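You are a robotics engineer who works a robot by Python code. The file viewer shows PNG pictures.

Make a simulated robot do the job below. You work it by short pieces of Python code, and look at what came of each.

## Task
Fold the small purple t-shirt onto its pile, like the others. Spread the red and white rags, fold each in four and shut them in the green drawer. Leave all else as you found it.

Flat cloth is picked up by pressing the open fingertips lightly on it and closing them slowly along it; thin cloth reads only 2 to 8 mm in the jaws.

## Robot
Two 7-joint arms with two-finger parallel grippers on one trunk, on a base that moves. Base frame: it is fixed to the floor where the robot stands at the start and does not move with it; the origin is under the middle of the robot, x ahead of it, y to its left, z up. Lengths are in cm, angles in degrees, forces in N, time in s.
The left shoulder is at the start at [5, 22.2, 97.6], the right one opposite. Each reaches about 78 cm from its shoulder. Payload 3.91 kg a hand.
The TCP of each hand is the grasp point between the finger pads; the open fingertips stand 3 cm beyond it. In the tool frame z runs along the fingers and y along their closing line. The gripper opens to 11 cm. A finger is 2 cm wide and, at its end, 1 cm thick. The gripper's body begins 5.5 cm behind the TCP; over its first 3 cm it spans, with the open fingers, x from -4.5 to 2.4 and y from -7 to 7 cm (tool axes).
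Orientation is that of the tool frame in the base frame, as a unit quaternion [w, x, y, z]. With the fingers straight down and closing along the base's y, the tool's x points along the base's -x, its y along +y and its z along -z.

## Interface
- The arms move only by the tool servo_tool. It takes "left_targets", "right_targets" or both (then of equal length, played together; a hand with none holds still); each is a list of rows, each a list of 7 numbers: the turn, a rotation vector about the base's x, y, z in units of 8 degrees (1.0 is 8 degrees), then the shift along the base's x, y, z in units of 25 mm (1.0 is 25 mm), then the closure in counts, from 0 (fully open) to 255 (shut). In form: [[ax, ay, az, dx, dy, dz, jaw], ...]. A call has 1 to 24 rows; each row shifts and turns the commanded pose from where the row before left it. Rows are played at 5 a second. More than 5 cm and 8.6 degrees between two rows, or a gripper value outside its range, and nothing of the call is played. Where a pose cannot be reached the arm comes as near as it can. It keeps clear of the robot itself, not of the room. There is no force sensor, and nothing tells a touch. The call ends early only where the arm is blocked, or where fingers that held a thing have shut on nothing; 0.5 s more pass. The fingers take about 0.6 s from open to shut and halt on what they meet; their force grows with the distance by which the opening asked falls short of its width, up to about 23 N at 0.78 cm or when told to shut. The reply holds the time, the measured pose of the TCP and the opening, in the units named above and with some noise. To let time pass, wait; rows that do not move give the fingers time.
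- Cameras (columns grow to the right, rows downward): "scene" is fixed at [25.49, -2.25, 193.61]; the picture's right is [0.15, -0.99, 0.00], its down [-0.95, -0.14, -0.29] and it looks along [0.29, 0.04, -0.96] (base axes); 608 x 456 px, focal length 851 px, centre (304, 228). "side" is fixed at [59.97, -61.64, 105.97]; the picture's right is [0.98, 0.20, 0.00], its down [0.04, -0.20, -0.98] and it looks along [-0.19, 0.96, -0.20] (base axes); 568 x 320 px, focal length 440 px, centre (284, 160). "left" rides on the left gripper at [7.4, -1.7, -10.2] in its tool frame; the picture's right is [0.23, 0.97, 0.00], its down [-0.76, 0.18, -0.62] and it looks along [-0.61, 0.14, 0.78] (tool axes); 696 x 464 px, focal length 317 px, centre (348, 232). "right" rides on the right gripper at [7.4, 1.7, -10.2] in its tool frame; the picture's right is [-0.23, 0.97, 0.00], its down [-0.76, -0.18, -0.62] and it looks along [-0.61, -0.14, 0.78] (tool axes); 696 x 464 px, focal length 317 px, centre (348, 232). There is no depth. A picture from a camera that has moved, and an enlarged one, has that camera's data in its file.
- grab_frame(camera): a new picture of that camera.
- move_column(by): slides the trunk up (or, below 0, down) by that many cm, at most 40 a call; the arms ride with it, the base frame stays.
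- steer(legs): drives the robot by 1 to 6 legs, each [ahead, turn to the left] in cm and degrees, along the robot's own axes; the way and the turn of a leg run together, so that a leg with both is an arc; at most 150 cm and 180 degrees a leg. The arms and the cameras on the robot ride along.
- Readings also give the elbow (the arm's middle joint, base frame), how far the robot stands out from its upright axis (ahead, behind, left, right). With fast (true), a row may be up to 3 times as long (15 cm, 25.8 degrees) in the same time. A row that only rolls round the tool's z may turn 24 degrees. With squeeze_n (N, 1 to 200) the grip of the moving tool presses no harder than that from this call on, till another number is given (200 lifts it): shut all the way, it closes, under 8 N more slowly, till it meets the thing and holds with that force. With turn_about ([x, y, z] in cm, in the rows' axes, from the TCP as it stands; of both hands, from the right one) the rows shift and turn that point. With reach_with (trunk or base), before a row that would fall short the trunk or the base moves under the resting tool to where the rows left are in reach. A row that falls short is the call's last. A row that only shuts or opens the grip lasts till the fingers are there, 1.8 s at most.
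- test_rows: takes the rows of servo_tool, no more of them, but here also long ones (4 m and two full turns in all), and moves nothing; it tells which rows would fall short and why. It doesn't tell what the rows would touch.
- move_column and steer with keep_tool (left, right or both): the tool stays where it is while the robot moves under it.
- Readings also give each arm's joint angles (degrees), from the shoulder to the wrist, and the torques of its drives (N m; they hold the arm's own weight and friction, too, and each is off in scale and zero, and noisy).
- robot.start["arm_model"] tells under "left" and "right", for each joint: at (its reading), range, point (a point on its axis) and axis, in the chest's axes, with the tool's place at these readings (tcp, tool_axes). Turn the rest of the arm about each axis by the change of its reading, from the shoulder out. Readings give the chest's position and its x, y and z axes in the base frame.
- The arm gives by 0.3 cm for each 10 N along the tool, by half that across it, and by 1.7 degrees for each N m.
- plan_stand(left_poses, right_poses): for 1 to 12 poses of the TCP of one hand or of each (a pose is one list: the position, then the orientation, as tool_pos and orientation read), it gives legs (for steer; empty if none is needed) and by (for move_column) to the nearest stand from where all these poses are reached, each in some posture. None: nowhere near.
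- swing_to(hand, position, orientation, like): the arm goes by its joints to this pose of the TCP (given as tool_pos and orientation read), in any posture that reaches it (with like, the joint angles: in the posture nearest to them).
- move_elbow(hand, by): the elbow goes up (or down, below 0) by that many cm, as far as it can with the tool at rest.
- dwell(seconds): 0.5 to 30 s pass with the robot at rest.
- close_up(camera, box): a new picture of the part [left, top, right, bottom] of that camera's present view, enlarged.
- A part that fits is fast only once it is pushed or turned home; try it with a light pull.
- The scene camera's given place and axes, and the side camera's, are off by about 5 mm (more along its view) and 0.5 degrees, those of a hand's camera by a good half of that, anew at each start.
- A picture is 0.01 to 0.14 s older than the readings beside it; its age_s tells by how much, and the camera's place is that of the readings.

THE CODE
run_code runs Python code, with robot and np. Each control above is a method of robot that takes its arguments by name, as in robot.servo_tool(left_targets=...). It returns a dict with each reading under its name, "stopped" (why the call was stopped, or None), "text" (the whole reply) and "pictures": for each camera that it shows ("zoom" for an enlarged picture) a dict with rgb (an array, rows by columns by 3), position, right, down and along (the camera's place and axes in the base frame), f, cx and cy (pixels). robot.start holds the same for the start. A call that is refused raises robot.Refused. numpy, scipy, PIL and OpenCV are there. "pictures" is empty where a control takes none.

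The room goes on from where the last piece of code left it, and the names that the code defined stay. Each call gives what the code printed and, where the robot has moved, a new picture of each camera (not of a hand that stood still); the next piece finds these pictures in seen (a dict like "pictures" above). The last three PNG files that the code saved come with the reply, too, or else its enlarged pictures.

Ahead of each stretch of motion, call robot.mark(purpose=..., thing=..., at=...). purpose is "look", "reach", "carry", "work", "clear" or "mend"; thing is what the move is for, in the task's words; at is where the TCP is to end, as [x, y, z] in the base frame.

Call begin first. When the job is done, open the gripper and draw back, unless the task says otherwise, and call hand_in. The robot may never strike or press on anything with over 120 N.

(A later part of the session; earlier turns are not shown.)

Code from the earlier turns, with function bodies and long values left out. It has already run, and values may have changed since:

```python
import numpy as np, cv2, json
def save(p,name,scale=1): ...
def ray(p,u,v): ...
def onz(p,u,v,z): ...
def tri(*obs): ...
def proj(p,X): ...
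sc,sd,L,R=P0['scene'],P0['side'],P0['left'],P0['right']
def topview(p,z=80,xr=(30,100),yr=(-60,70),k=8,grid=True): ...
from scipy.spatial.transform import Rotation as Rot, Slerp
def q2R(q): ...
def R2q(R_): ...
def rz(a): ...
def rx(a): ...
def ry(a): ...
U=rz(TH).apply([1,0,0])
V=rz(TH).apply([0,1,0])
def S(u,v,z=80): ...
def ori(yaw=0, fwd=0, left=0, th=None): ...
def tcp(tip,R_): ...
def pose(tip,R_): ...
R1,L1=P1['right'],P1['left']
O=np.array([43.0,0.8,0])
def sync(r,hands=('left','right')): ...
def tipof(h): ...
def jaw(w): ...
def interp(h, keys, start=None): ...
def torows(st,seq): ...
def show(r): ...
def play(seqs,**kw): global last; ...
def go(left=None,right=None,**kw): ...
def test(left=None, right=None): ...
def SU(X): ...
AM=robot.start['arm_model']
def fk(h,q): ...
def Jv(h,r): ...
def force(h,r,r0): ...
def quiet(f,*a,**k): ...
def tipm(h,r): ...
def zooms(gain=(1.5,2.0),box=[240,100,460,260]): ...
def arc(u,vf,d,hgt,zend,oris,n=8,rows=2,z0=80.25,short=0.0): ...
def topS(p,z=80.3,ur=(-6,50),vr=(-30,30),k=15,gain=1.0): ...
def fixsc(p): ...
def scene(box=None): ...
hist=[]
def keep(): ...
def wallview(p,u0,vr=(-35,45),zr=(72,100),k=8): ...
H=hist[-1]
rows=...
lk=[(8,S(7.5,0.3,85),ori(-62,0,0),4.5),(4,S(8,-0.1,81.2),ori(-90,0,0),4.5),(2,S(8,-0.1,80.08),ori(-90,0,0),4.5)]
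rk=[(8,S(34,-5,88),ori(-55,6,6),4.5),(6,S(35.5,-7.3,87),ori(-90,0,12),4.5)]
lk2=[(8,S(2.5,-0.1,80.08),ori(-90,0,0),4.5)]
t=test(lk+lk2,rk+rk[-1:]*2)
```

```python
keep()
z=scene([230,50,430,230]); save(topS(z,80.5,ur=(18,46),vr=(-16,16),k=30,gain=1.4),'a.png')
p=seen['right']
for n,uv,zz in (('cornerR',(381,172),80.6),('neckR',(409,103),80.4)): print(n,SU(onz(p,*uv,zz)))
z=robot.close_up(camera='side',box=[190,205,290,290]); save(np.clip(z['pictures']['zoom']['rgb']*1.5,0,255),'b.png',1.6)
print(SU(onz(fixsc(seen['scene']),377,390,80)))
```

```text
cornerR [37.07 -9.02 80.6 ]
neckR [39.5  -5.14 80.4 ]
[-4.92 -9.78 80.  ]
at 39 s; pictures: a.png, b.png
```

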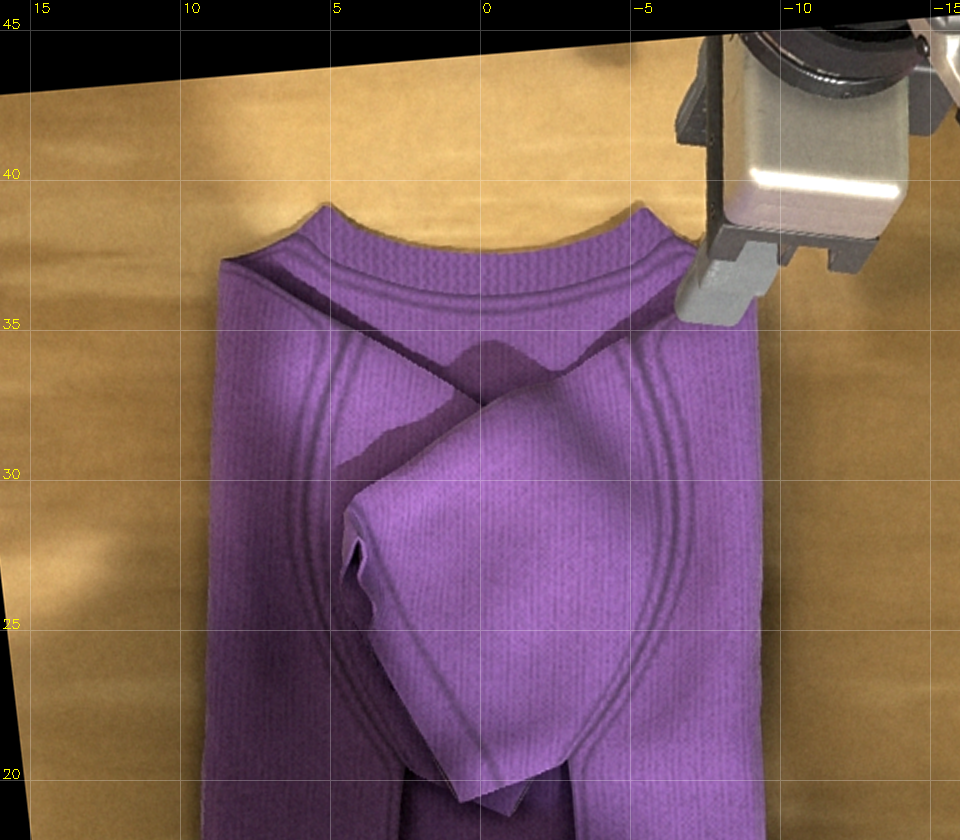

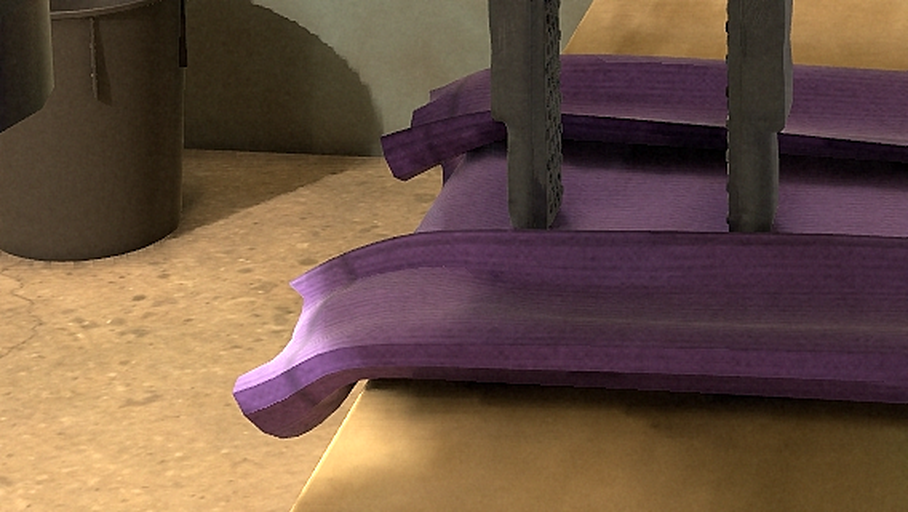

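```python
oL=ori(-90,-4,-6); oR=ori(-90,-4,6)
lk=[(3,S(3,0,85),ori(-90,0,0),4.5),(9,S(31,7.5,87),ori(-90,-2,-6),5.0),(4,S(36.5,7.0,82.8),oL,5.0)]
rk=[(3,S(35.5,-7.3,87),ori(-90,0,12),4.5),(9,S(36.2,-7.4,85),ori(-90,-2,8),5.0),(4,S(36.5,-7.4,82.8),oR,5.0)]
t=test(lk+[(0,S(36.5,7,80.1),oL,5)],rk+[(0,S(36.5,-7.4,80.1),oR,5)])
if 'every row' in t['text']:
    robot.mark(purpose='reach',thing='small purple t-shirt, shoulders',at=list(tcp(S(36.5,7,80.1),oL)))
    r=go(left=lk,right=rk)
```

```text
every row is in reach
t 43.0 stopped None chest z 97.55
  left tip [78.95 10.2  82.75] err [-0.04  0.12 -0.05] 0.2 w 5.06 q [97.3, 2.9, -90.2, 34.6, 101.3, -96.3, -57.3] tau [16.19, 0.71, 3.77, 0.13, 0.03, 0.05, -0.19] elb [54.2, 24.4, 101.4]
  right tip [79.98 -4.28 82.91] err [0.09 0.   0.11] 0.3 w 5.06 q [107.6, 4.3, -122.5, 38.0, -47.5, 86.8, -63.1] tau [12.79, 0.88, 2.26, -3.27, 0.18, -0.13, 0.03] elb [56.1, -20.0, 105.5]
at 43 s; pictures: scene, right, left, side
```

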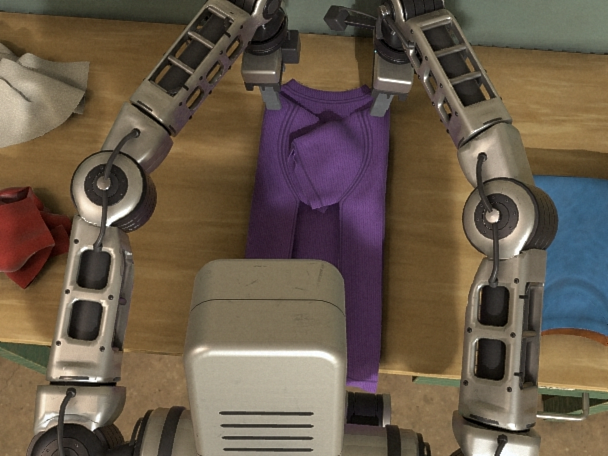

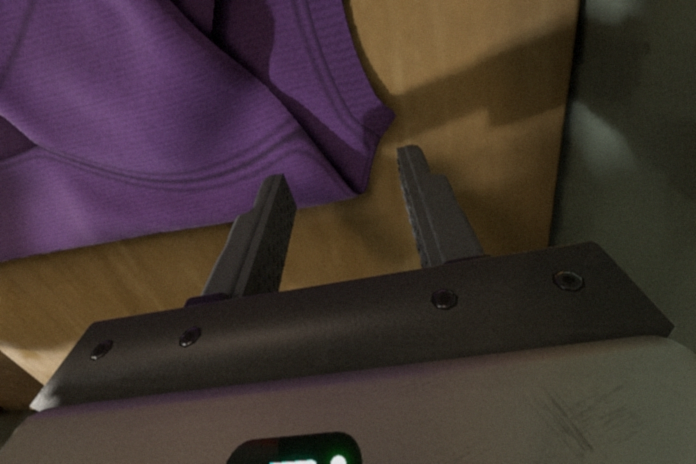

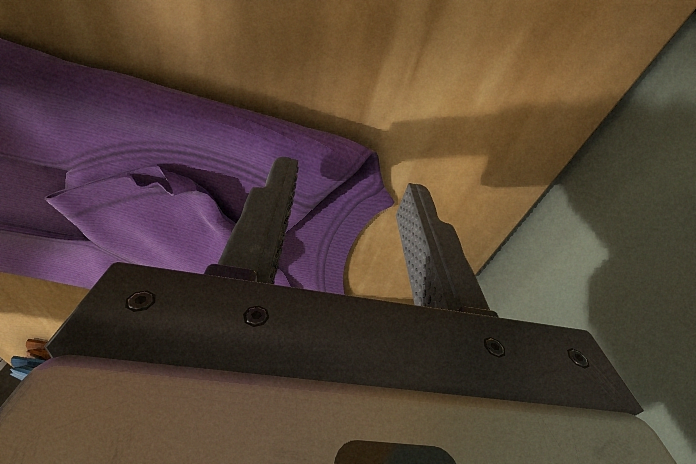

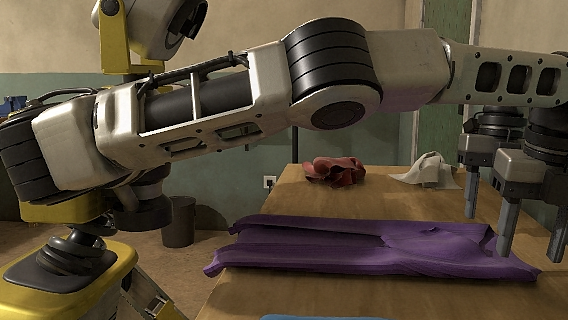

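```python
keep()
print(SU(onz(seen['left'],377,152,81)),SU(onz(seen['left'],395,203,80.4)),SU(onz(seen['right'],366,193,80.8)),SU(onz(seen['right'],396,116,80.4)))
robot.mark(purpose='work',thing='small purple t-shirt, pinch the shoulders',at=list(tcp(S(34.3,7,80.15),oL)))
def pk(v,o): return [(3,S(36.6,v,80.7),o,5.0),(2,S(36.6,v,80.1),o,5.0),(1,None,None,None),(9,S(34.5,v,80.15),o,0.8),(2,None,None,0)]
r=go(left=pk(7.0,oL),right=pk(-7.3,oR))
zooms(gain=(1.5,1.5),box=[200,60,500,280])
```

```text
[37.48  8.11 81.  ] [39.51  4.89 80.4 ] [36.95 -9.08 80.8 ] [39.15 -5.4  80.4 ]
t 52.3 stopped None chest z 97.51
  left tip [77.01 10.   80.47] err [0.02 0.04 0.32] 0.1 w 0.46 q [96.5, 8.9, -93.4, 48.2, 103.6, -91.9, -50.5] tau [13.02, 1.08, 3.22, -0.12, -0.21, 0.07, -0.16] elb [54.0, 27.6, 100.8]
  right tip [77.98 -4.37 80.48] err [ 0.08 -0.06  0.33] 0.2 w 0.41 q [109.7, 8.6, -125.3, 51.4, -46.8, 79.4, -58.5] tau [10.88, 0.39, 2.19, -2.79, 0.16, 0.05, 0.0] elb [55.8, -22.3, 106.4]
at 52 s; pictures: scene, right, left, side, a.png, b.png
```

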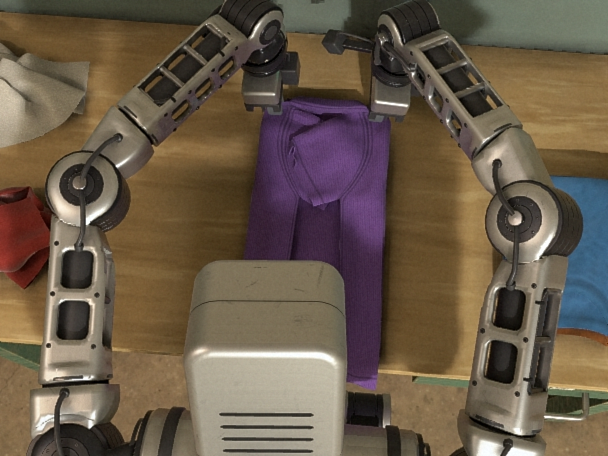

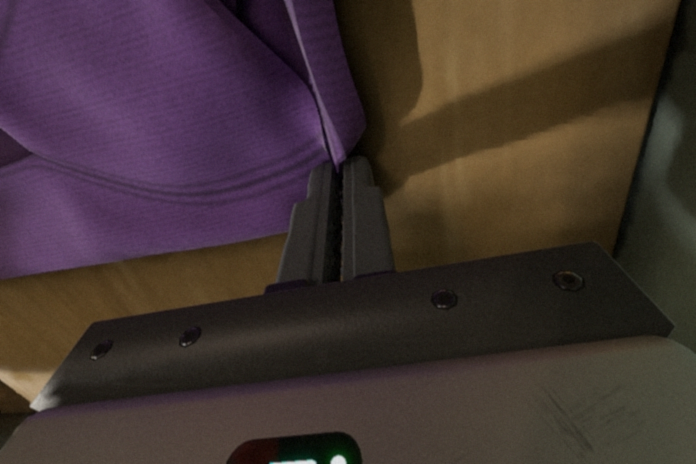

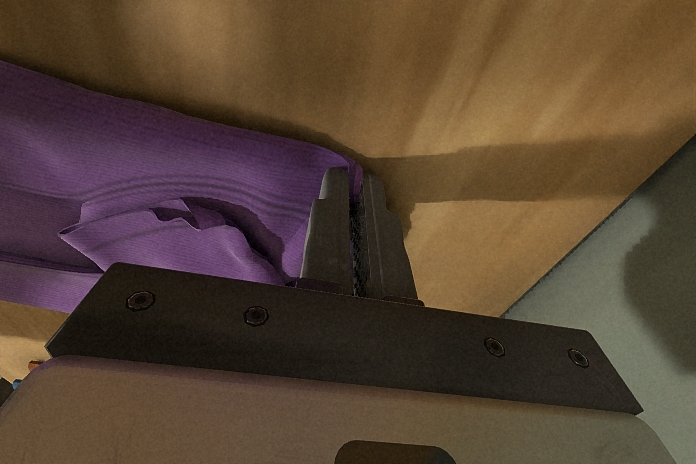

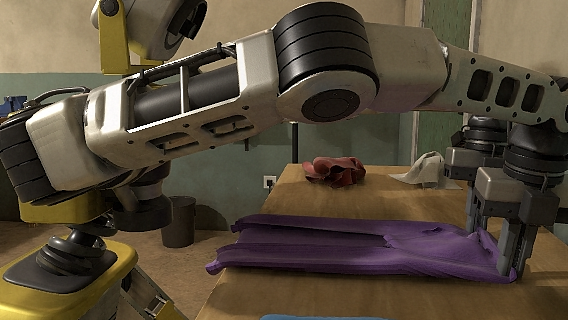

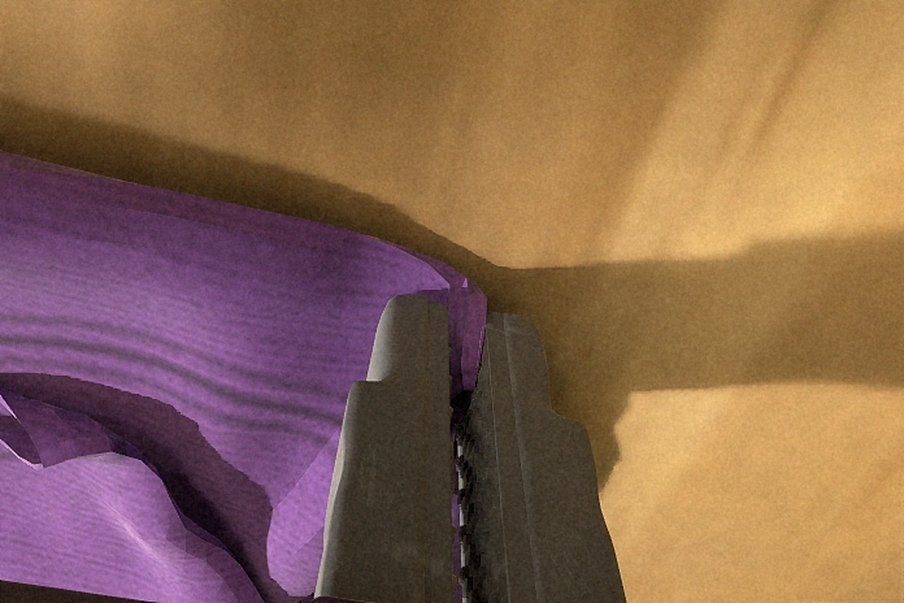

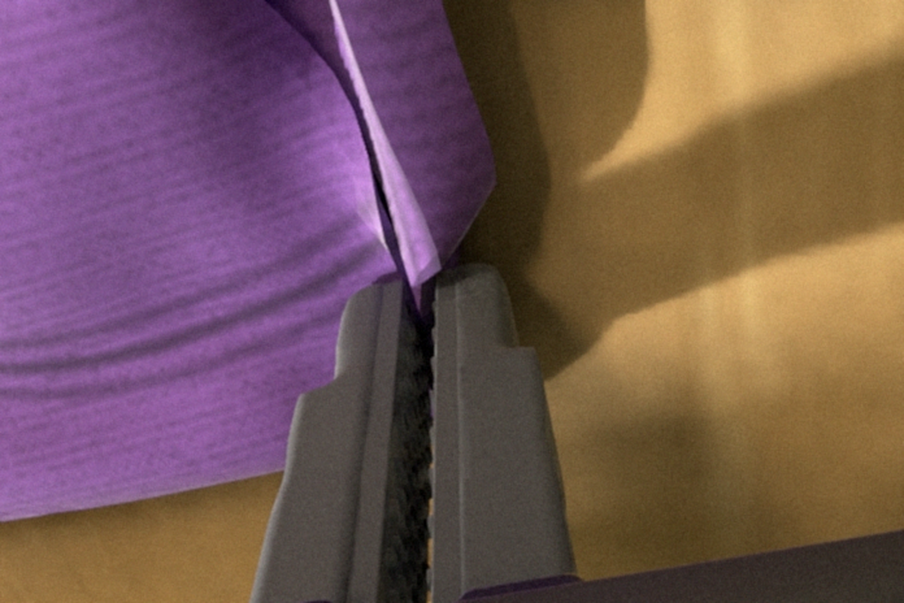

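```python
for b in (14,18,22,26):
  for f in (35,50):
    def kk(v,sg): return [(0,S(23+b*0.3,v,95),ori(-90,15,sg*6),0),(0,S(6+b,v,91),ori(-90,30,sg*6),0),(0,S(-2+b,v,83),ori(-90,f,sg*6),0),(0,S(-7+b,v,84),ori(-90,f,sg*6),6),(0,S(-6+b,v,80),ori(-90,f,sg*6),6)]
    print(b,f,end=' '); t=quiet(test,kk(7,-1),kk(-7.3,1)); print(t['text'][:330])
```

```text
14 35 left hand would fall short: row 4, 5 (row 4: joint 4 at its end (1 is at the shoulder); short by 4.9 cm and 0.0 degrees; the last pose is in reach with the trunk moved by -15.0 cm; with reach_with the robot looks for a place from which the rows are in reach)
right hand would fall short: row 3, 4, 5 (row 3: joint 4 at its end (1 
14 50 left hand would fall short: row 3, 4, 5 (row 3: joint 4 at its end (1 is at the shoulder); short by 3.5 cm and 6.0 degrees; no clear posture reaches the last pose from here; it does with the base -10.0 cm ahead and 0.0 to the left; it does with the tool turned by [12.0, 24.0, 14.0] degrees about the base axes; with reach_with th
18 35 left hand would fall short: row 4 (row 4: joint 4 at its end (1 is at the shoulder); short by 0.5 cm and 0.0 degrees; another posture of the arm reaches the last pose; with reach_with the robot looks for a place from which the rows are in reach)
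right hand would fall short: row 4, 5 (row 4: joint 4 at its end (1 is at the should
18 50 left hand would fall short: row 4, 5 (row 4: joint 4 at its end (1 is at the shoulder); short by 5.1 cm and 0.0 degrees; the last pose is in reach with the trunk moved by 10.0 cm; with reach_with the robot looks for a place from which the rows are in reach)
right hand would fall short: row 3, 4, 5 (row 3: joint 4 at its end (1 i
22 35 every row is in reach
22 50 left hand would fall short: row 4 (row 4: joint 4 at its end (1 is at the shoulder); short by 1.0 cm and 0.0 degrees; another posture of the arm reaches the last pose; with reach_with the robot looks for a place from which the rows are in reach)
right hand would fall short: row 4, 5 (row 4: joint 4 at its end (1 is at the should
26 35 every row is in reach
26 50 every row is in reach
at 52 s; pictures: scene, side
```

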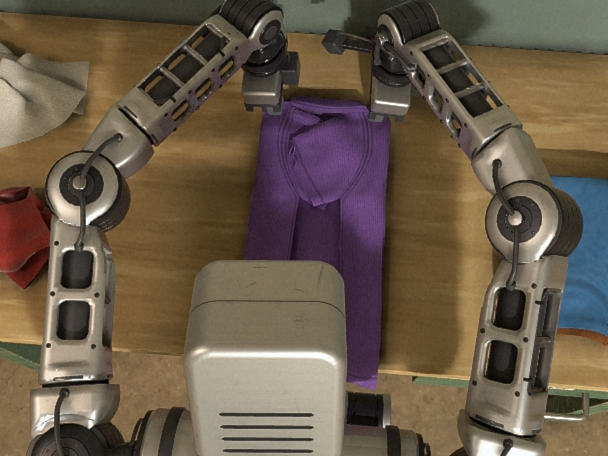

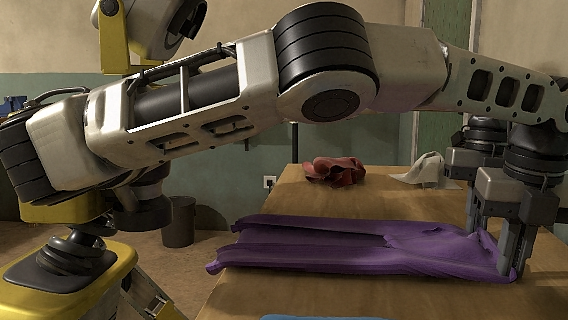

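```python
def hk(v,sg): return [(3,S(33.2,v,84),ori(-90,0,sg*6),None),(4,S(29,v,89.8),ori(-90,8,sg*6),None),(4,S(23,v,94.3),ori(-90,16,sg*6),None),(5,S(14.5,v,96),ori(-90,25,sg*6),None)]
lk,rk=hk(7.0,-1),hk(-7.3,1)
t=test(lk,rk)
if 'every row' in t['text']:
    robot.mark(purpose='work',thing='small purple t-shirt, fold in half',at=list(tcp(S(-2,7,83),ori(-90,45,-6))))
    r=go(left=lk,right=rk)
```

```text
every row is in reach
t 56.0 stopped None chest z 97.57
  left tip [57.05  8.75 95.96] err [ 0.02  0.07 -0.04] 0.3 w 0.43 q [122.5, 32.8, -82.8, 121.8, 101.2, -90.5, 2.7] tau [8.58, 0.16, 4.78, -2.77, -0.57, -0.03, -0.28] elb [45.6, 38.9, 111.8]
  right tip [57.99 -5.63 96.08] err [ 0.07 -0.05  0.09] 0.2 w 0.36 q [150.8, 34.9, -112.8, 123.8, -64.7, 69.0, -8.4] tau [5.8, -0.7, 2.85, -4.87, -0.46, -0.13, 0.01] elb [41.4, -35.9, 119.4]
at 56 s; pictures: scene, right, left, side
```

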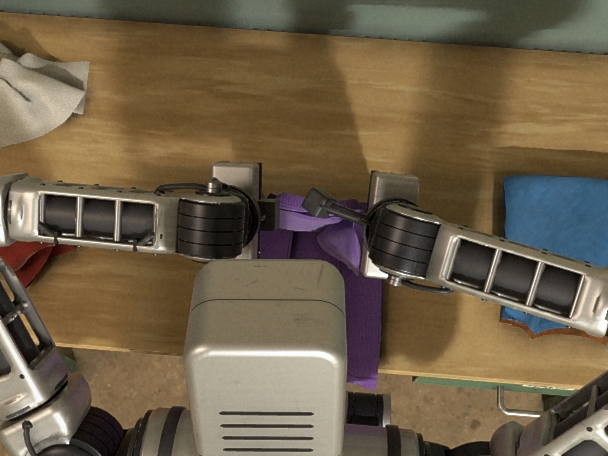

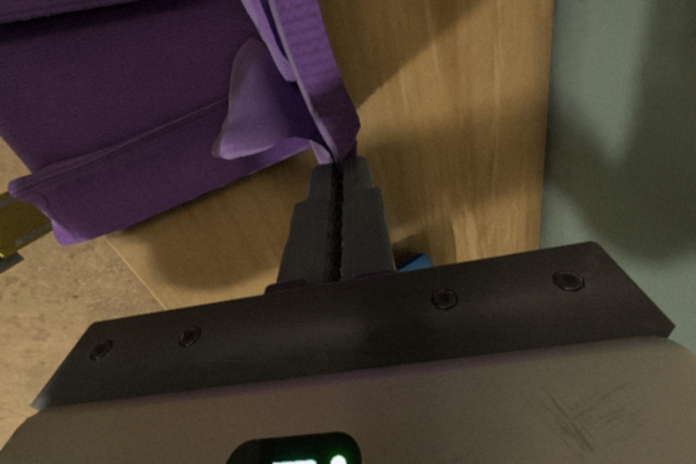

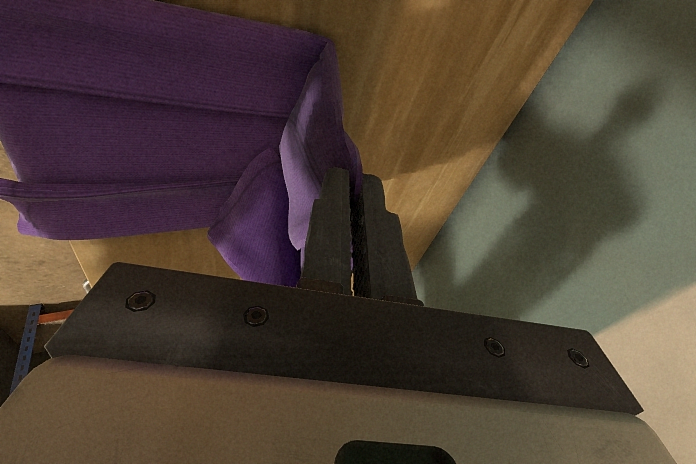

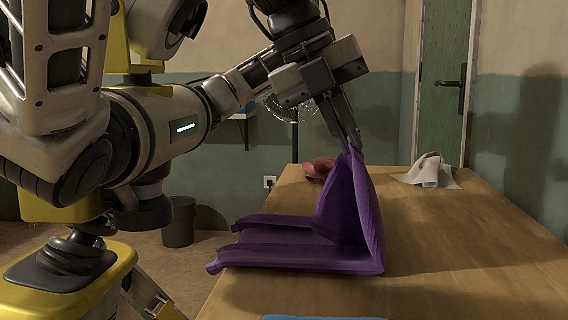

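```python
keep()
r=robot.steer(legs=[[-25,0]],keep_tool='both'); last=r
show(r); print(r['text'][:200]); print(r['robot x, y, heading'])
```

```text
t 63.5 stopped None chest z 97.61
  left tip [57.08  8.6  95.95] err [ 0.05 -0.08 -0.04] 0.4 w 0.43 q [110.6, 14.2, -89.1, 60.7, 90.3, -83.6, -41.2] tau [14.78, 1.14, 4.87, -1.2, -0.43, 0.47, -0.2] elb [26.8, 28.6, 108.0]
  right tip [57.94 -5.72 96.05] err [ 0.01 -0.14  0.05] 0.2 w 0.36 q [124.4, 15.3, -115.5, 63.5, -67.0, 70.2, -45.5] tau [11.47, 0.84, 3.35, -3.97, -0.21, -0.39, -0.03] elb [27.2, -27.4, 113.4]
clock: 63.5
left_tool_pos: [55.8, 8.82, 98.66]
left_orientation: [0.186, 0.661, 0.717, 0.12]
left_grip_width: 0.43
left_joint angles: [110.6, 14.2, -89.1, 60.7, 90.3, -83.6, -41.2]
left_joint torques:
[-3.78, -0.78, 3.3]
at 64 s; pictures: scene, side
```

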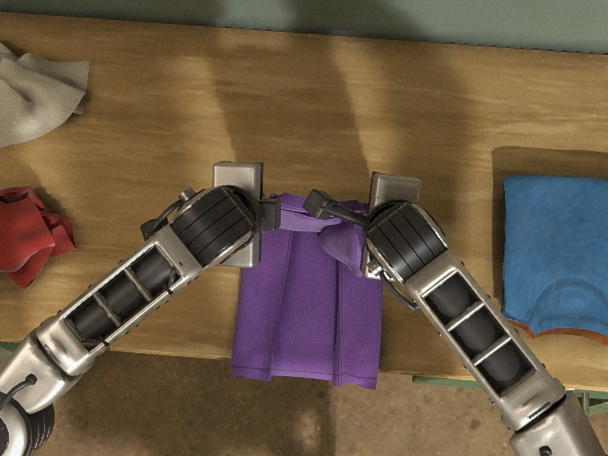

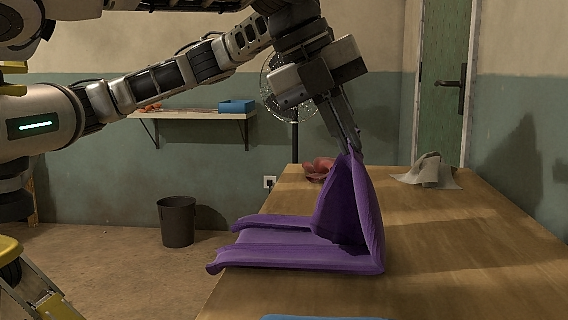

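```python
def hk(v,sg): return [(3,S(8.5,v,93),ori(-90,32,sg*6),None),(3,S(3,v,88.3),ori(-90,40,sg*6),None),(3,S(-0.5,v,84.6),ori(-90,46,sg*6),None),(2,S(-1.5,v,82.8),ori(-90,48,sg*6),None)]
lk,rk=hk(7.0,-1),hk(-7.3,1)
t=test(lk,rk)
if 'every row' in t['text']:
    r=go(left=lk,right=rk)
    z=robot.close_up(camera='side',box=[160,190,420,300]); save(np.clip(z['pictures']['zoom']['rgb']*1.4,0,255),'b.png',2)
    z=scene([190,190,430,420]); save(topS(z,81.5,ur=(-10,22),vr=(-16,16),k=28,gain=1.3),'a.png')
```

```text
every row is in reach
t 66.8 stopped None chest z 97.52
  left tip [41.08  7.54 82.8 ] err [ 0.02 -0.12  0.  ] 0.6 w 0.43 q [103.8, 30.4, -103.3, 130.1, 46.7, -83.2, 18.8] tau [10.41, 0.68, 5.14, -0.95, -0.93, 0.02, -0.19] elb [24.9, 36.5, 103.4]
  right tip [41.92 -6.77 82.84] err [-0.05 -0.17  0.03] 0.4 w 0.36 q [128.5, 26.0, -128.1, 133.1, -129.9, 64.2, 33.0] tau [7.9, -0.67, 3.32, -2.5, -0.62, 0.21, -0.02] elb [25.2, -33.1, 113.6]
at 67 s; pictures: scene, right, left, side, b.png, a.png
```

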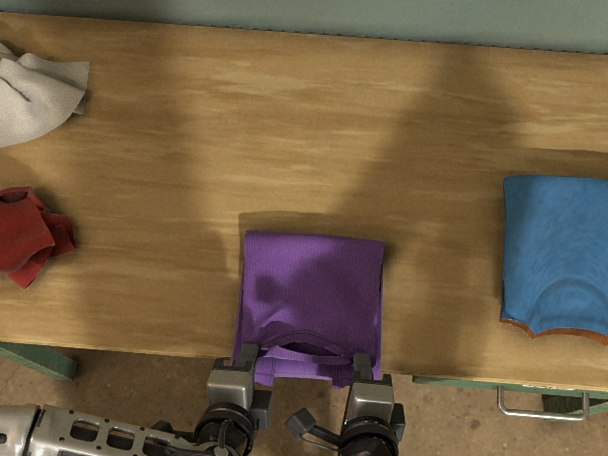

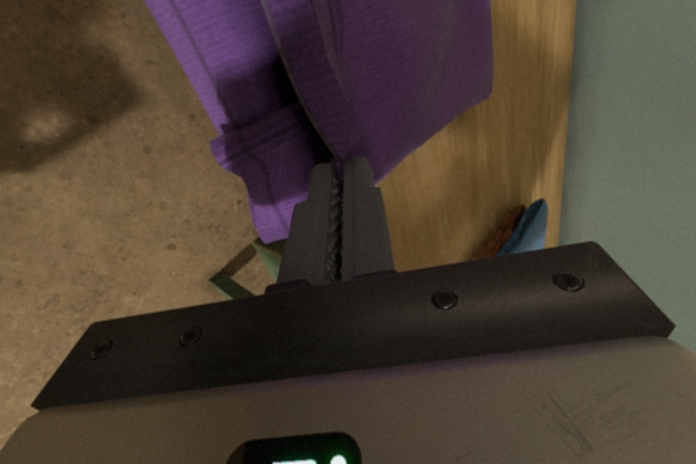

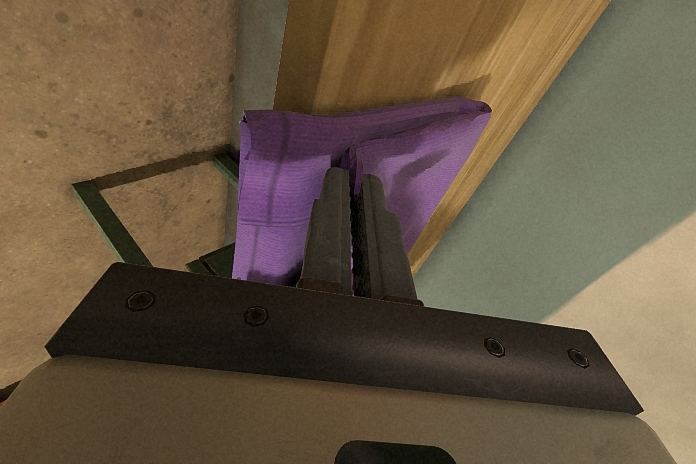

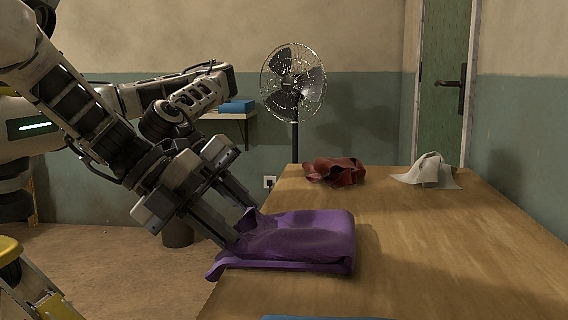

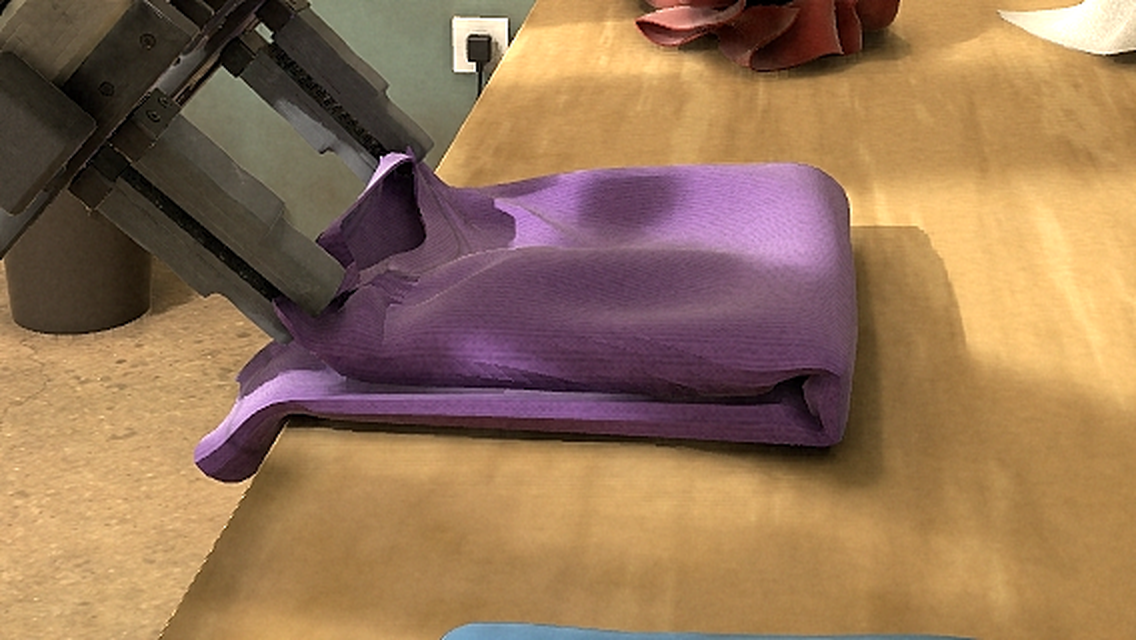

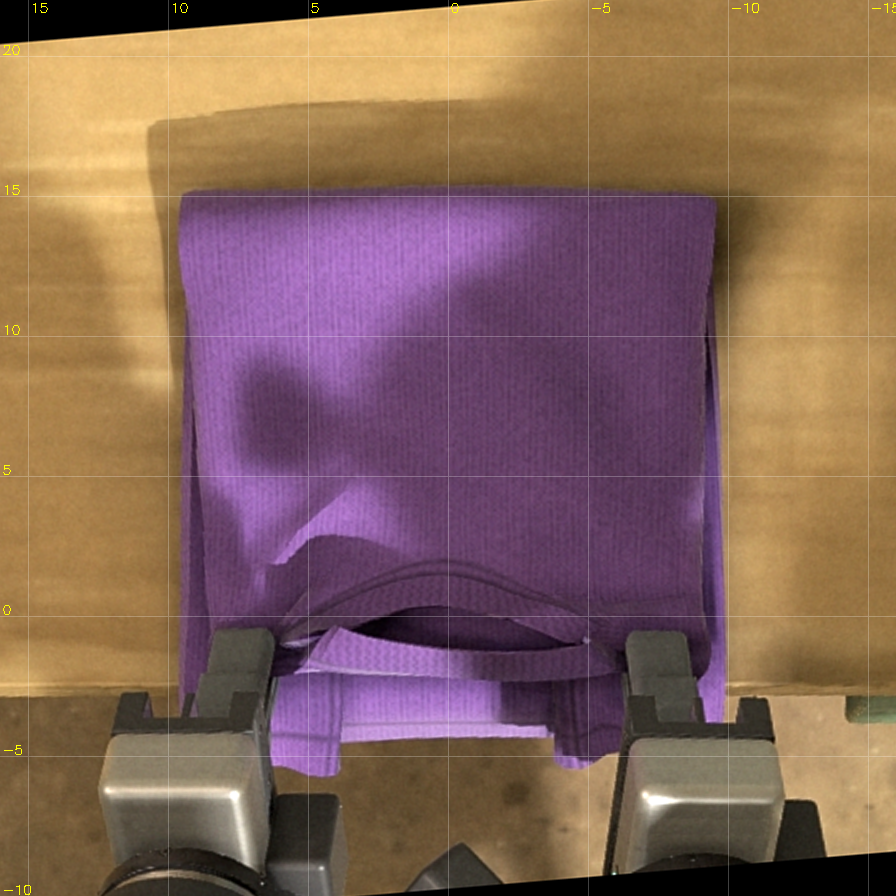

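```python
keep()
def onv(p,x,y,v):
    o,d=ray(p,x,y); t=(v-(o-O)@V)/(d@V); return SU(o+d*t)
pl=seen['left'];ps=seen['side'];pr=seen['right']
print('L hem corner',onv(pl,243,116,9.5),'table edge',SU(onz(pl,276,105,80)),SU(onz(pl,288,0,80)),'lower edge',onv(pl,236,105,12),onv(pl,241,0,20))
z=robot.close_up(camera='side',box=[190,230,260,295]); zz=z['pictures']['zoom']; save(np.clip(zz['rgb']*1.5,0,255),'b.png',2)
for uv in ((204.5,276),(214,283),(226,268),(355,275)): print(uv,onv(ps,*uv,-9.7))
z=robot.close_up(camera='left',box=[200,80,420,300]); save(np.clip(z['pictures']['zoom']['rgb']*1.4,0,255),'a.png',1.5)
```

```text
L hem corner [-5.95  9.5  80.37] table edge [-4.24  9.58 80.  ] [-4.42 13.08 80.  ] lower edge [-8.74 12.   84.02] [-26.44  20.   110.37]
(204.5, 276) [-5.3  -9.7  78.22]
(214, 283) [-3.99 -9.7  77.27]
(226, 268) [-2.24 -9.7  79.6 ]
(355, 275) [14.99 -9.7  79.73]
at 67 s; pictures: b.png, a.png
```

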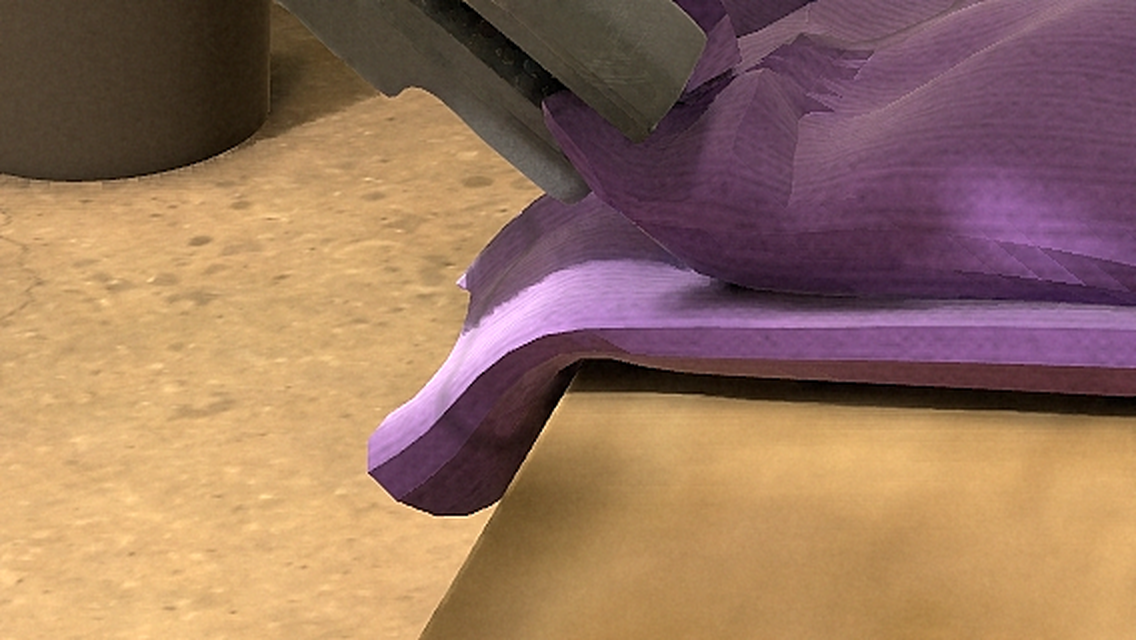

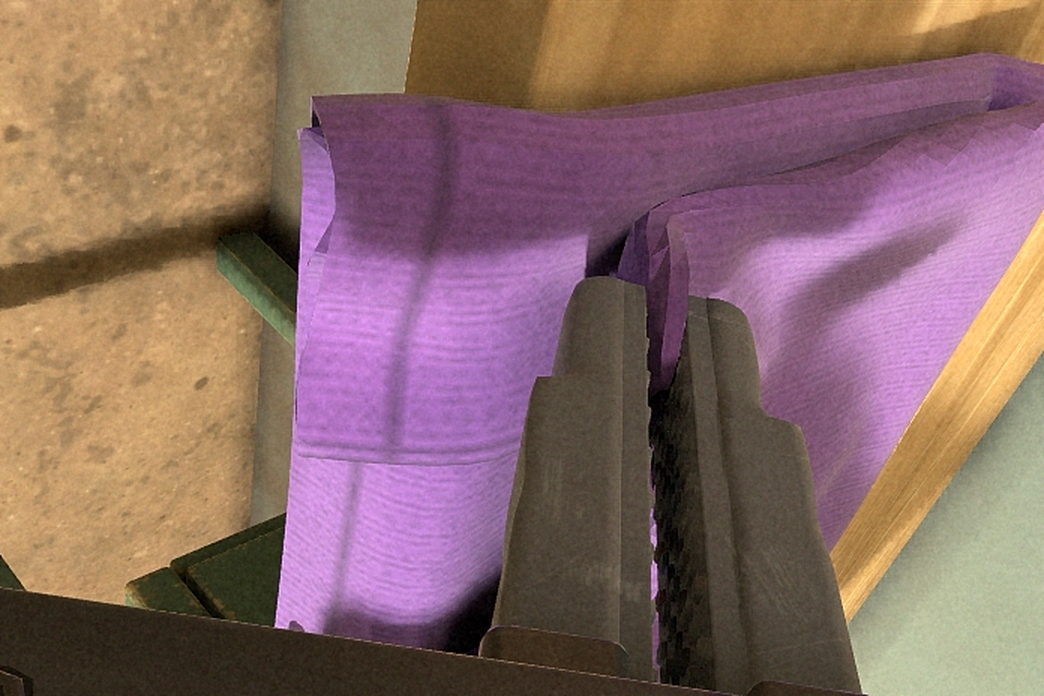

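```python
def k1(v,sg): return [(3,S(-2.5,v,82.5),ori(-90,55,sg*6),None)]
def k2(v,sg): return [(3,S(-2.7,v,82.9),ori(-90,58,sg*6),2.4),(4,S(-9.5,v,83),ori(-90,72,sg*5),4.5),(4,S(-10,v,80.3),ori(-90,90,sg*0),8.0)]
def oH(sg,f=90,sp=6): return rz(sg*sp)*ori(-90,f,0)
def k2(v,sg): return [(3,S(-2.7,v,82.9),ori(-90,58,sg*6),2.4),(4,S(-9.3,v,83),oH(sg,72),4.5),(4,S(-9.5,v,80.3),oH(sg),8.0)]
print(oH(-1).apply([0,0,1]),oH(-1).apply([0,1,0]),ori(-90,55,-6).apply([0,0,1]))
t=test(k1(7,-1)+k2(7.1,-1)+[(0,S(-3.1,7.1,80.3),oH(-1),8)],k1(-7.3,1)+k2(-7.3,1)+[(0,S(-3.1,-7.3,80.3),oH(1),8)])
```

```text
[ 9.99122830e-01 -4.18756537e-02 -1.11022302e-16] [1.11022302e-16 1.11022302e-16 1.00000000e+00] [ 0.82130024 -0.00840177 -0.57043432]
left hand would fall short: row 3, 4, 5 (row 3: joint 4 at its end (1 is at the shoulder); short by 2.8 cm and 6.0 degrees; another posture of the arm reaches the last pose; with reach_with the robot looks for a place from which the rows are in reach)
right hand would fall short: row 3, 4, 5 (row 3: joint 4 at its end (1 is at the shoulder); short by 4.7 cm and 11.0 degrees; another posture of the arm reaches the last pose; with reach_with the robot looks for a place from which the rows are in reach)
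at 67 s; pictures: scene, side
```

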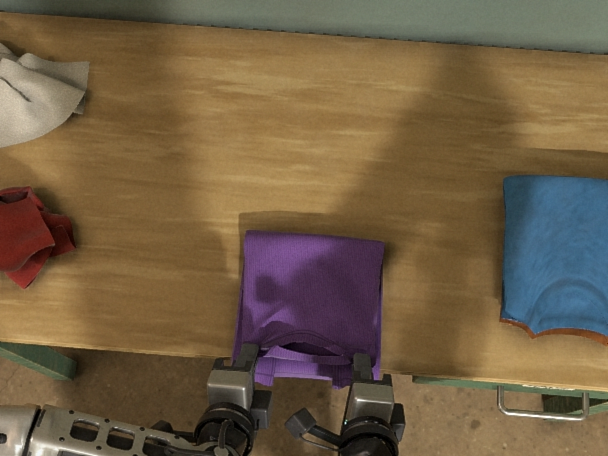

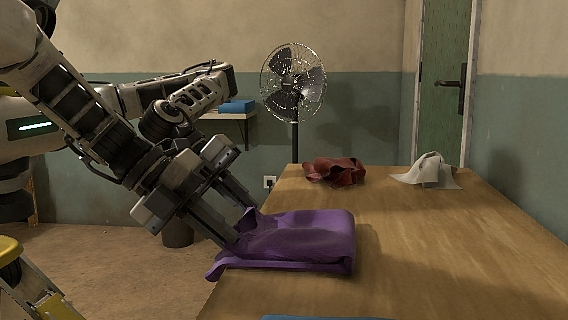

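```python
def sh(keys,b,dz=0): return [(n,np.array(t)+U*b+np.array([0,0,dz]),R_,w) for n,t,R_,w in keys]
def seqk(v,sg,f=90): return k1(v,sg)+[(3,S(-2.7,v,82.9),ori(-90,58,sg*6),2.4),(4,S(-8.5,v,83),oH(sg,72),4.5),(4,S(-8.5,v,80.3),oH(sg,f),8.0),(0,S(-3.1,v,80.3),oH(sg,f),8),(0,S(-3.1,v,81),oH(sg,f),0),(0,S(6,v,93),oH(sg,75),0),(0,S(12,v,103),oH(sg,55),0)]
for b,dz in ((0,-12),(4,0),(6,0),(9,0),(4,-8),(12,0)):
    t=quiet(test,sh(seqk(7.1,-1),b,dz),sh(seqk(-7.3,1),b,dz)); print(b,dz,t['text'][:420])
```

```text
0 -12 right hand would fall short: row 3, 4, 5, 6, 7 (row 3: joint 3, 5 at its end (1 is at the shoulder); short by 4.6 cm and 12.0 degrees; another posture of the arm reaches the last pose; with reach_with the robot looks for a place from which the rows are in reach)
4 0 right hand would fall short: row 3, 4, 5, 6, 7 (row 3: joint 4, 5 at its end (1 is at the shoulder); short by 0.4 cm and 1.0 degrees; another posture of the arm reaches the last pose; with reach_with the robot looks for a place from which the rows are in reach)
6 0 right hand would fall short: row 4, 5, 6, 7 (row 4: joint 3, 5 at its end (1 is at the shoulder); short by 2.7 cm and 13.0 degrees; another posture of the arm reaches the last pose; with reach_with the robot looks for a place from which the rows are in reach)
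9 0 right hand would fall short: row 4, 5, 6, 7 (row 4: joint 3, 5 at its end (1 is at the shoulder); short by 3.1 cm and 15.0 degrees; another posture of the arm reaches the last pose; with reach_with the robot looks for a place from which the rows are in reach)
4 -8 right hand would fall short: row 3, 4, 5, 6, 7 (row 3: joint 3, 5 at its end (1 is at the shoulder); short by 2.5 cm and 7.0 degrees; another posture of the arm reaches the last pose; with reach_with the robot looks for a place from which the rows are in reach)
12 0 right hand would fall short: row 4, 5, 6, 7 (row 4: joint 3, 5 at its end (1 is at the shoulder); short by 3.4 cm and 17.0 degrees; another posture of the arm reaches the last pose; with reach_with the robot looks for a place from which the rows are in reach)
at 67 s; pictures: scene, side
```

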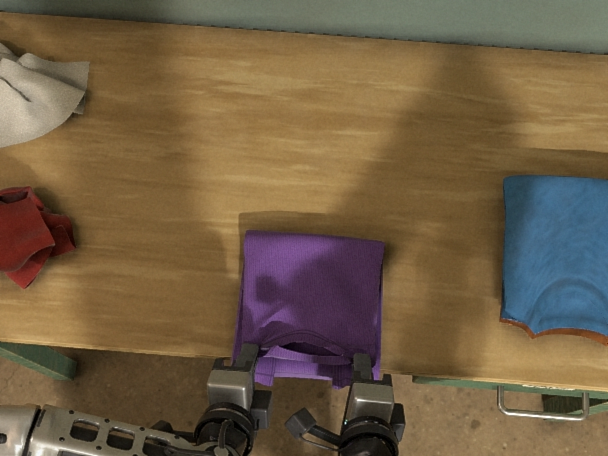

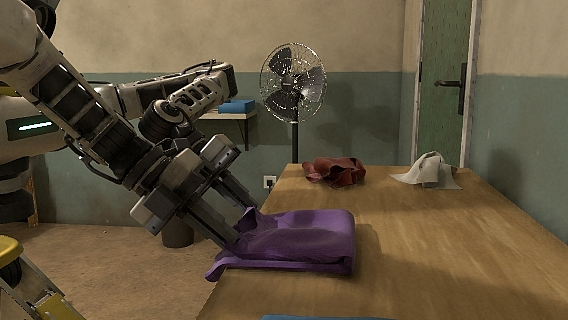

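```python
from scipy.optimize import least_squares
def chestT(r): return np.array(r['chest position']),np.array(r['chest axes']).T
def ik(h,tip,R_,q0,r=None,ez=None,base=None,lim=False):
    c,C=chestT(r or last) if base is None else (np.array([base[0],base[1],base[3]]),rz(base[2]).as_matrix())
    pt=C.T@(tcp(tip,R_)-c);Rt=C.T@R_.as_matrix()
    rng=np.array(AM[h]['range'])
    def f(q):
        p,Rm,pts,axs=fk(h,q)
        e=[(p-pt),20*Rot.from_matrix(Rm@Rt.T).as_rotvec(),0.002*(q-q0)]
        if ez is not None: e.append([0.3*(pts[3][2]+c[2]-ez)])
        return np.concatenate(e)
    q0=np.array(q0,float)
    s_=least_squares(f,np.clip(q0,rng[:,0]+0.1,rng[:,1]-0.1),bounds=(rng[:,0],rng[:,1])) if lim else least_squares(f,q0)
    p,Rm,pts,axs=fk(h,s_.x)
    return s_.x.round(0),round(float(np.linalg.norm(s_.fun[:6])),2),(C@pts[3]+c).round(0)
for b in (5,9):
  for f in (90,75,65):
    q=last['right_joint angles']
    for ez in (105,95,85,78):
        q,e,el=ik('right',S(-8.5+b,-7.3,80.3),oH(1,f),q,ez=ez); print(b,f,ez,q,e,el)
```

```text
5 90 105 [ 108.   -3. -153.  134. -174.  116.   68.] 0.0 [ 31. -18. 105.]
5 90 95 [  88.   24. -133.  134. -204.  111.   31.] 0.0 [ 31. -32.  95.]
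5 90 85 [  61.   38. -107.  134. -220.   96.    7.] 0.0 [ 25. -38.  85.]
5 90 78 [  36.   39.  -82.  134. -228.   82.   -8.] 0.0 [ 18. -39.  78.]
5 75 105 [ 108.   17. -138.  140. -174.  100.   46.] 0.0 [ 31. -29. 105.]
5 75 95 [  87.   33. -118.  140. -187.  100.   20.] 0.0 [ 29. -36.  95.]
5 75 85 [  59.   39.  -93.  140. -197.   95.   -3.] 0.0 [ 24. -39.  85.]
5 75 78 [  38.   36.  -72.  140. -204.   89.  -20.] 0.0 [ 19. -38.  78.]
5 65 105 [ 108.   26. -128.  141. -163.   90.   35.] 0.0 [ 29. -33. 105.]
5 65 95 [  86.   36. -107.  141. -171.   95.   13.] 0.0 [ 28. -37.  95.]
5 65 85 [  59.   38.  -82.  141. -181.   97.   -9.] 0.0 [ 25. -38.  85.]
5 65 78 [  39.   33.  -64.  141. -188.   96.  -26.] 0.0 [ 20. -36.  78.]
9 90 105 [ 108.    4. -151.  128. -180.  108.   62.] 0.0 [ 31. -22. 105.]
9 90 95 [  87.   28. -129.  128. -203.  101.   29.] 0.0 [ 30. -34.  95.]
9 90 85 [  60.   39. -100.  128. -217.   88.    7.] 0.0 [ 24. -39.  85.]
9 90 78 [  37.   38.  -76.  128. -223.   76.   -8.] 0.0 [ 18. -39.  78.]
9 75 105 [ 108.   21. -136.  133. -175.   91.   42.] 0.0 [ 30. -31. 105.]
9 75 95 [  86.   35. -114.  133. -185.   91.   18.] 0.0 [ 29. -37.  95.]
9 75 85 [  59.   39.  -87.  133. -194.   87.   -5.] 0.0 [ 24. -39.  85.]
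9 75 78 [  38.   35.  -66.  133. -199.   82.  -22.] 0.0 [ 19. -37.  78.]
9 65 105 [ 109.   28. -128.  134. -163.   82.   31.] 0.0 [ 29. -34. 105.]
9 65 95 [  85.   38. -104.  134. -170.   87.   10.] 0.0 [ 28. -38.  95.]
9 65 85 [  59.   38.  -78.  134. -178.   90.  -12.] 0.0 [ 25. -38.  85.]
9 65 78 [  40.   32.  -59.  134. -184.   89.  -29.] 0.0 [ 21. -36.  78.]
at 67 s; pictures: none, as the robot has not moved
```

```python
def oHR(f=90,sp=6): return rz(sp)*ori(90,f,0)
B=(last['chest position'][0]-9*U[0],last['chest position'][1]-9*U[1],3.4,97.55)
qa,e,el=ik('right',S(-11.7,-7.3,82.9),ori(-90,58,6),last['right_joint angles'],base=B); print(qa,e,el)
ql,e,el=ik('left',S(-10,7.1,80.3),oH(-1),last['left_joint angles'],base=B,ez=92); print('left',ql,e,el)
def world(h,q,B):
    p,Rm,pts,axs=fk(h,q);C=rz(B[2]).as_matrix();c=np.array([B[0],B[1],B[3]])
    return C@(p+3*Rm[:,2])+c,C@Rm,(C@pts.T).T+c
for ez in (100,92,85):
  for roll,q7 in ((oHR(),20),(oH(1),-160)):
    qb,e,el=ik('right',S(-10,-7.3,80.3),roll,[87,28,-129,128,-23,-101,q7],base=B,ez=ez); print(ez,qb,e,el)
    print('   ',[tuple(SU(world('right',qa+(qb-qa)*t,B)[0]).round(0)) for t in np.linspace(0,1,9)].__repr__().replace('np.float64',''))
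```

```text
[ 124.   22. -129.  139. -144.   77.   45.] 0.0 [ 18. -32. 112.]
left [  81.   25. -123.  128.  -25. -104.   23.] 0.0 [17. 34. 92.]
100 [  98.   17. -141.  130.  -13. -109.   44.] 0.0 [ 23. -29. 100.]
    [((-12.0), (-7.0), (83.0)), ((-20.0), (-4.0), (74.0)), ((-29.0), (-0.0), (71.0)), ((-35.0), (5.0), (73.0)), ((-35.0), (10.0), (78.0)), ((-29.0), (13.0), (82.0)), ((-20.0), (10.0), (83.0)), ((-13.0), (3.0), (82.0)), ((-10.0), (-7.0), (81.0))]
100 [  98.   17. -141.  130.  -13. -109. -136.] 0.0 [ 23. -29. 100.]
    [((-12.0), (-7.0), (83.0)), ((-20.0), (-4.0), (74.0)), ((-29.0), (-0.0), (71.0)), ((-35.0), (5.0), (73.0)), ((-35.0), (10.0), (78.0)), ((-29.0), (13.0), (82.0)), ((-20.0), (10.0), (83.0)), ((-13.0), (3.0), (82.0)), ((-10.0), (-7.0), (81.0))]
92 [  80.   32. -123.  130.  -29. -101.   22.] 0.0 [ 20. -36.  92.]
    [((-12.0), (-7.0), (83.0)), ((-20.0), (-3.0), (74.0)), ((-29.0), (2.0), (72.0)), ((-35.0), (7.0), (75.0)), ((-35.0), (12.0), (81.0)), ((-29.0), (13.0), (86.0)), ((-21.0), (10.0), (88.0)), ((-13.0), (3.0), (85.0)), ((-10.0), (-8.0), (80.0))]
92 [  80.   31. -123.  130.  -29. -101. -158.] 0.0 [ 20. -36.  92.]
    [((-12.0), (-7.0), (83.0)), ((-20.0), (-3.0), (74.0)), ((-29.0), (2.0), (72.0)), ((-35.0), (7.0), (75.0)), ((-35.0), (12.0), (81.0)), ((-30.0), (13.0), (86.0)), ((-21.0), (10.0), (88.0)), ((-13.0), (3.0), (85.0)), ((-10.0), (-7.0), (80.0))]
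85 [  60.   38. -103.  130.  -38.  -91.    7.] 0.0 [ 15. -39.  85.]
    [((-12.0), (-7.0), (83.0)), ((-20.0), (-2.0), (74.0)), ((-29.0), (3.0), (72.0)), ((-35.0), (9.0), (76.0)), ((-36.0), (13.0), (83.0)), ((-30.0), (14.0), (89.0)), ((-22.0), (10.0), (91.0)), ((-13.0), (3.0), (87.0)), ((-10.0), (-7.0), (80.0))]
85 [  60.   38. -103.  130.  -38.  -91. -173.] 0.0 [ 15. -39.  85.]
    [((-12.0), (-7.0), (83.0)), ((-20.0), (-2.0), (74.0)), ((-29.0), (3.0), (72.0)), ((-35.0), (9.0), (76.0)), ((-36.0), (13.0), (83.0)), ((-30.0), (14.0), (89.0)), ((-22.0), (10.0), (91.0)), ((-13.0), (3.0), (87.0)), ((-10.0), (-7.0), (80.0))]
at 67 s; pictures: none, as the robot has not moved
```

```python
robot.mark(purpose='work',thing='small purple t-shirt, push the hem back on the table',at=list(tcp(S(2.5,7,81.1),ori(-90,42,-6))))
r0=last
def kk(u,z,f=42): return dict(left=[(2,S(u,7.0,z),ori(-90,f,-6),None)],right=[(2,S(u,-7.3,z),ori(-90,f,6),None)])
r0=quiet(go,**kk(-1.1,81.8))
for z in (81.35,81.1,80.85):
    r=quiet(go,**kk(-1.1,z))
    Fs=[force(h,r,r0)[2] for h in ('left','right')]; es=[tipm(h,r)[2]-z for h in ('left','right')]
    print(z,np.round(Fs,1),np.round(es,2))
    if min(es)>0.12: break
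zp=z
r=go(left=[(6,S(0.9,7.0,zp),None,None)],right=[(6,S(0.9,-7.3,zp),None,None)])
z=robot.close_up(camera='side',box=[160,190,420,300]); save(np.clip(z['pictures']['zoom']['rgb']*1.4,0,255),'b.png',2)
z=scene([190,190,430,420]); save(topS(z,81.5,ur=(-10,22),vr=(-16,16),k=28,gain=1.3),'a.png')
```

```text
81.35 [1.7 0.2] [0.11 0.17]
81.1 [3.4 1.9] [0.27 0.24]
t 71.6 stopped None chest z 97.63
  left tip [43.39  7.71 81.34] err [-0.08 -0.11  0.22] 0.5 w 0.43 q [102.8, 31.0, -103.5, 122.7, 51.9, -76.7, 12.1] tau [8.2, 0.64, 3.78, -1.07, -0.33, 0.04, -0.14] elb [24.8, 36.7, 103.0]
  right tip [44.2  -6.59 81.34] err [-0.17 -0.16  0.22] 0.4 w 0.38 q [126.1, 26.9, -128.6, 125.4, -123.6, 56.9, 23.6] tau [7.11, -0.71, 2.67, -2.5, -0.25, 0.02, -0.02] elb [25.7, -33.5, 112.7]
at 72 s; pictures: scene, right, left, side, b.png, a.png
```

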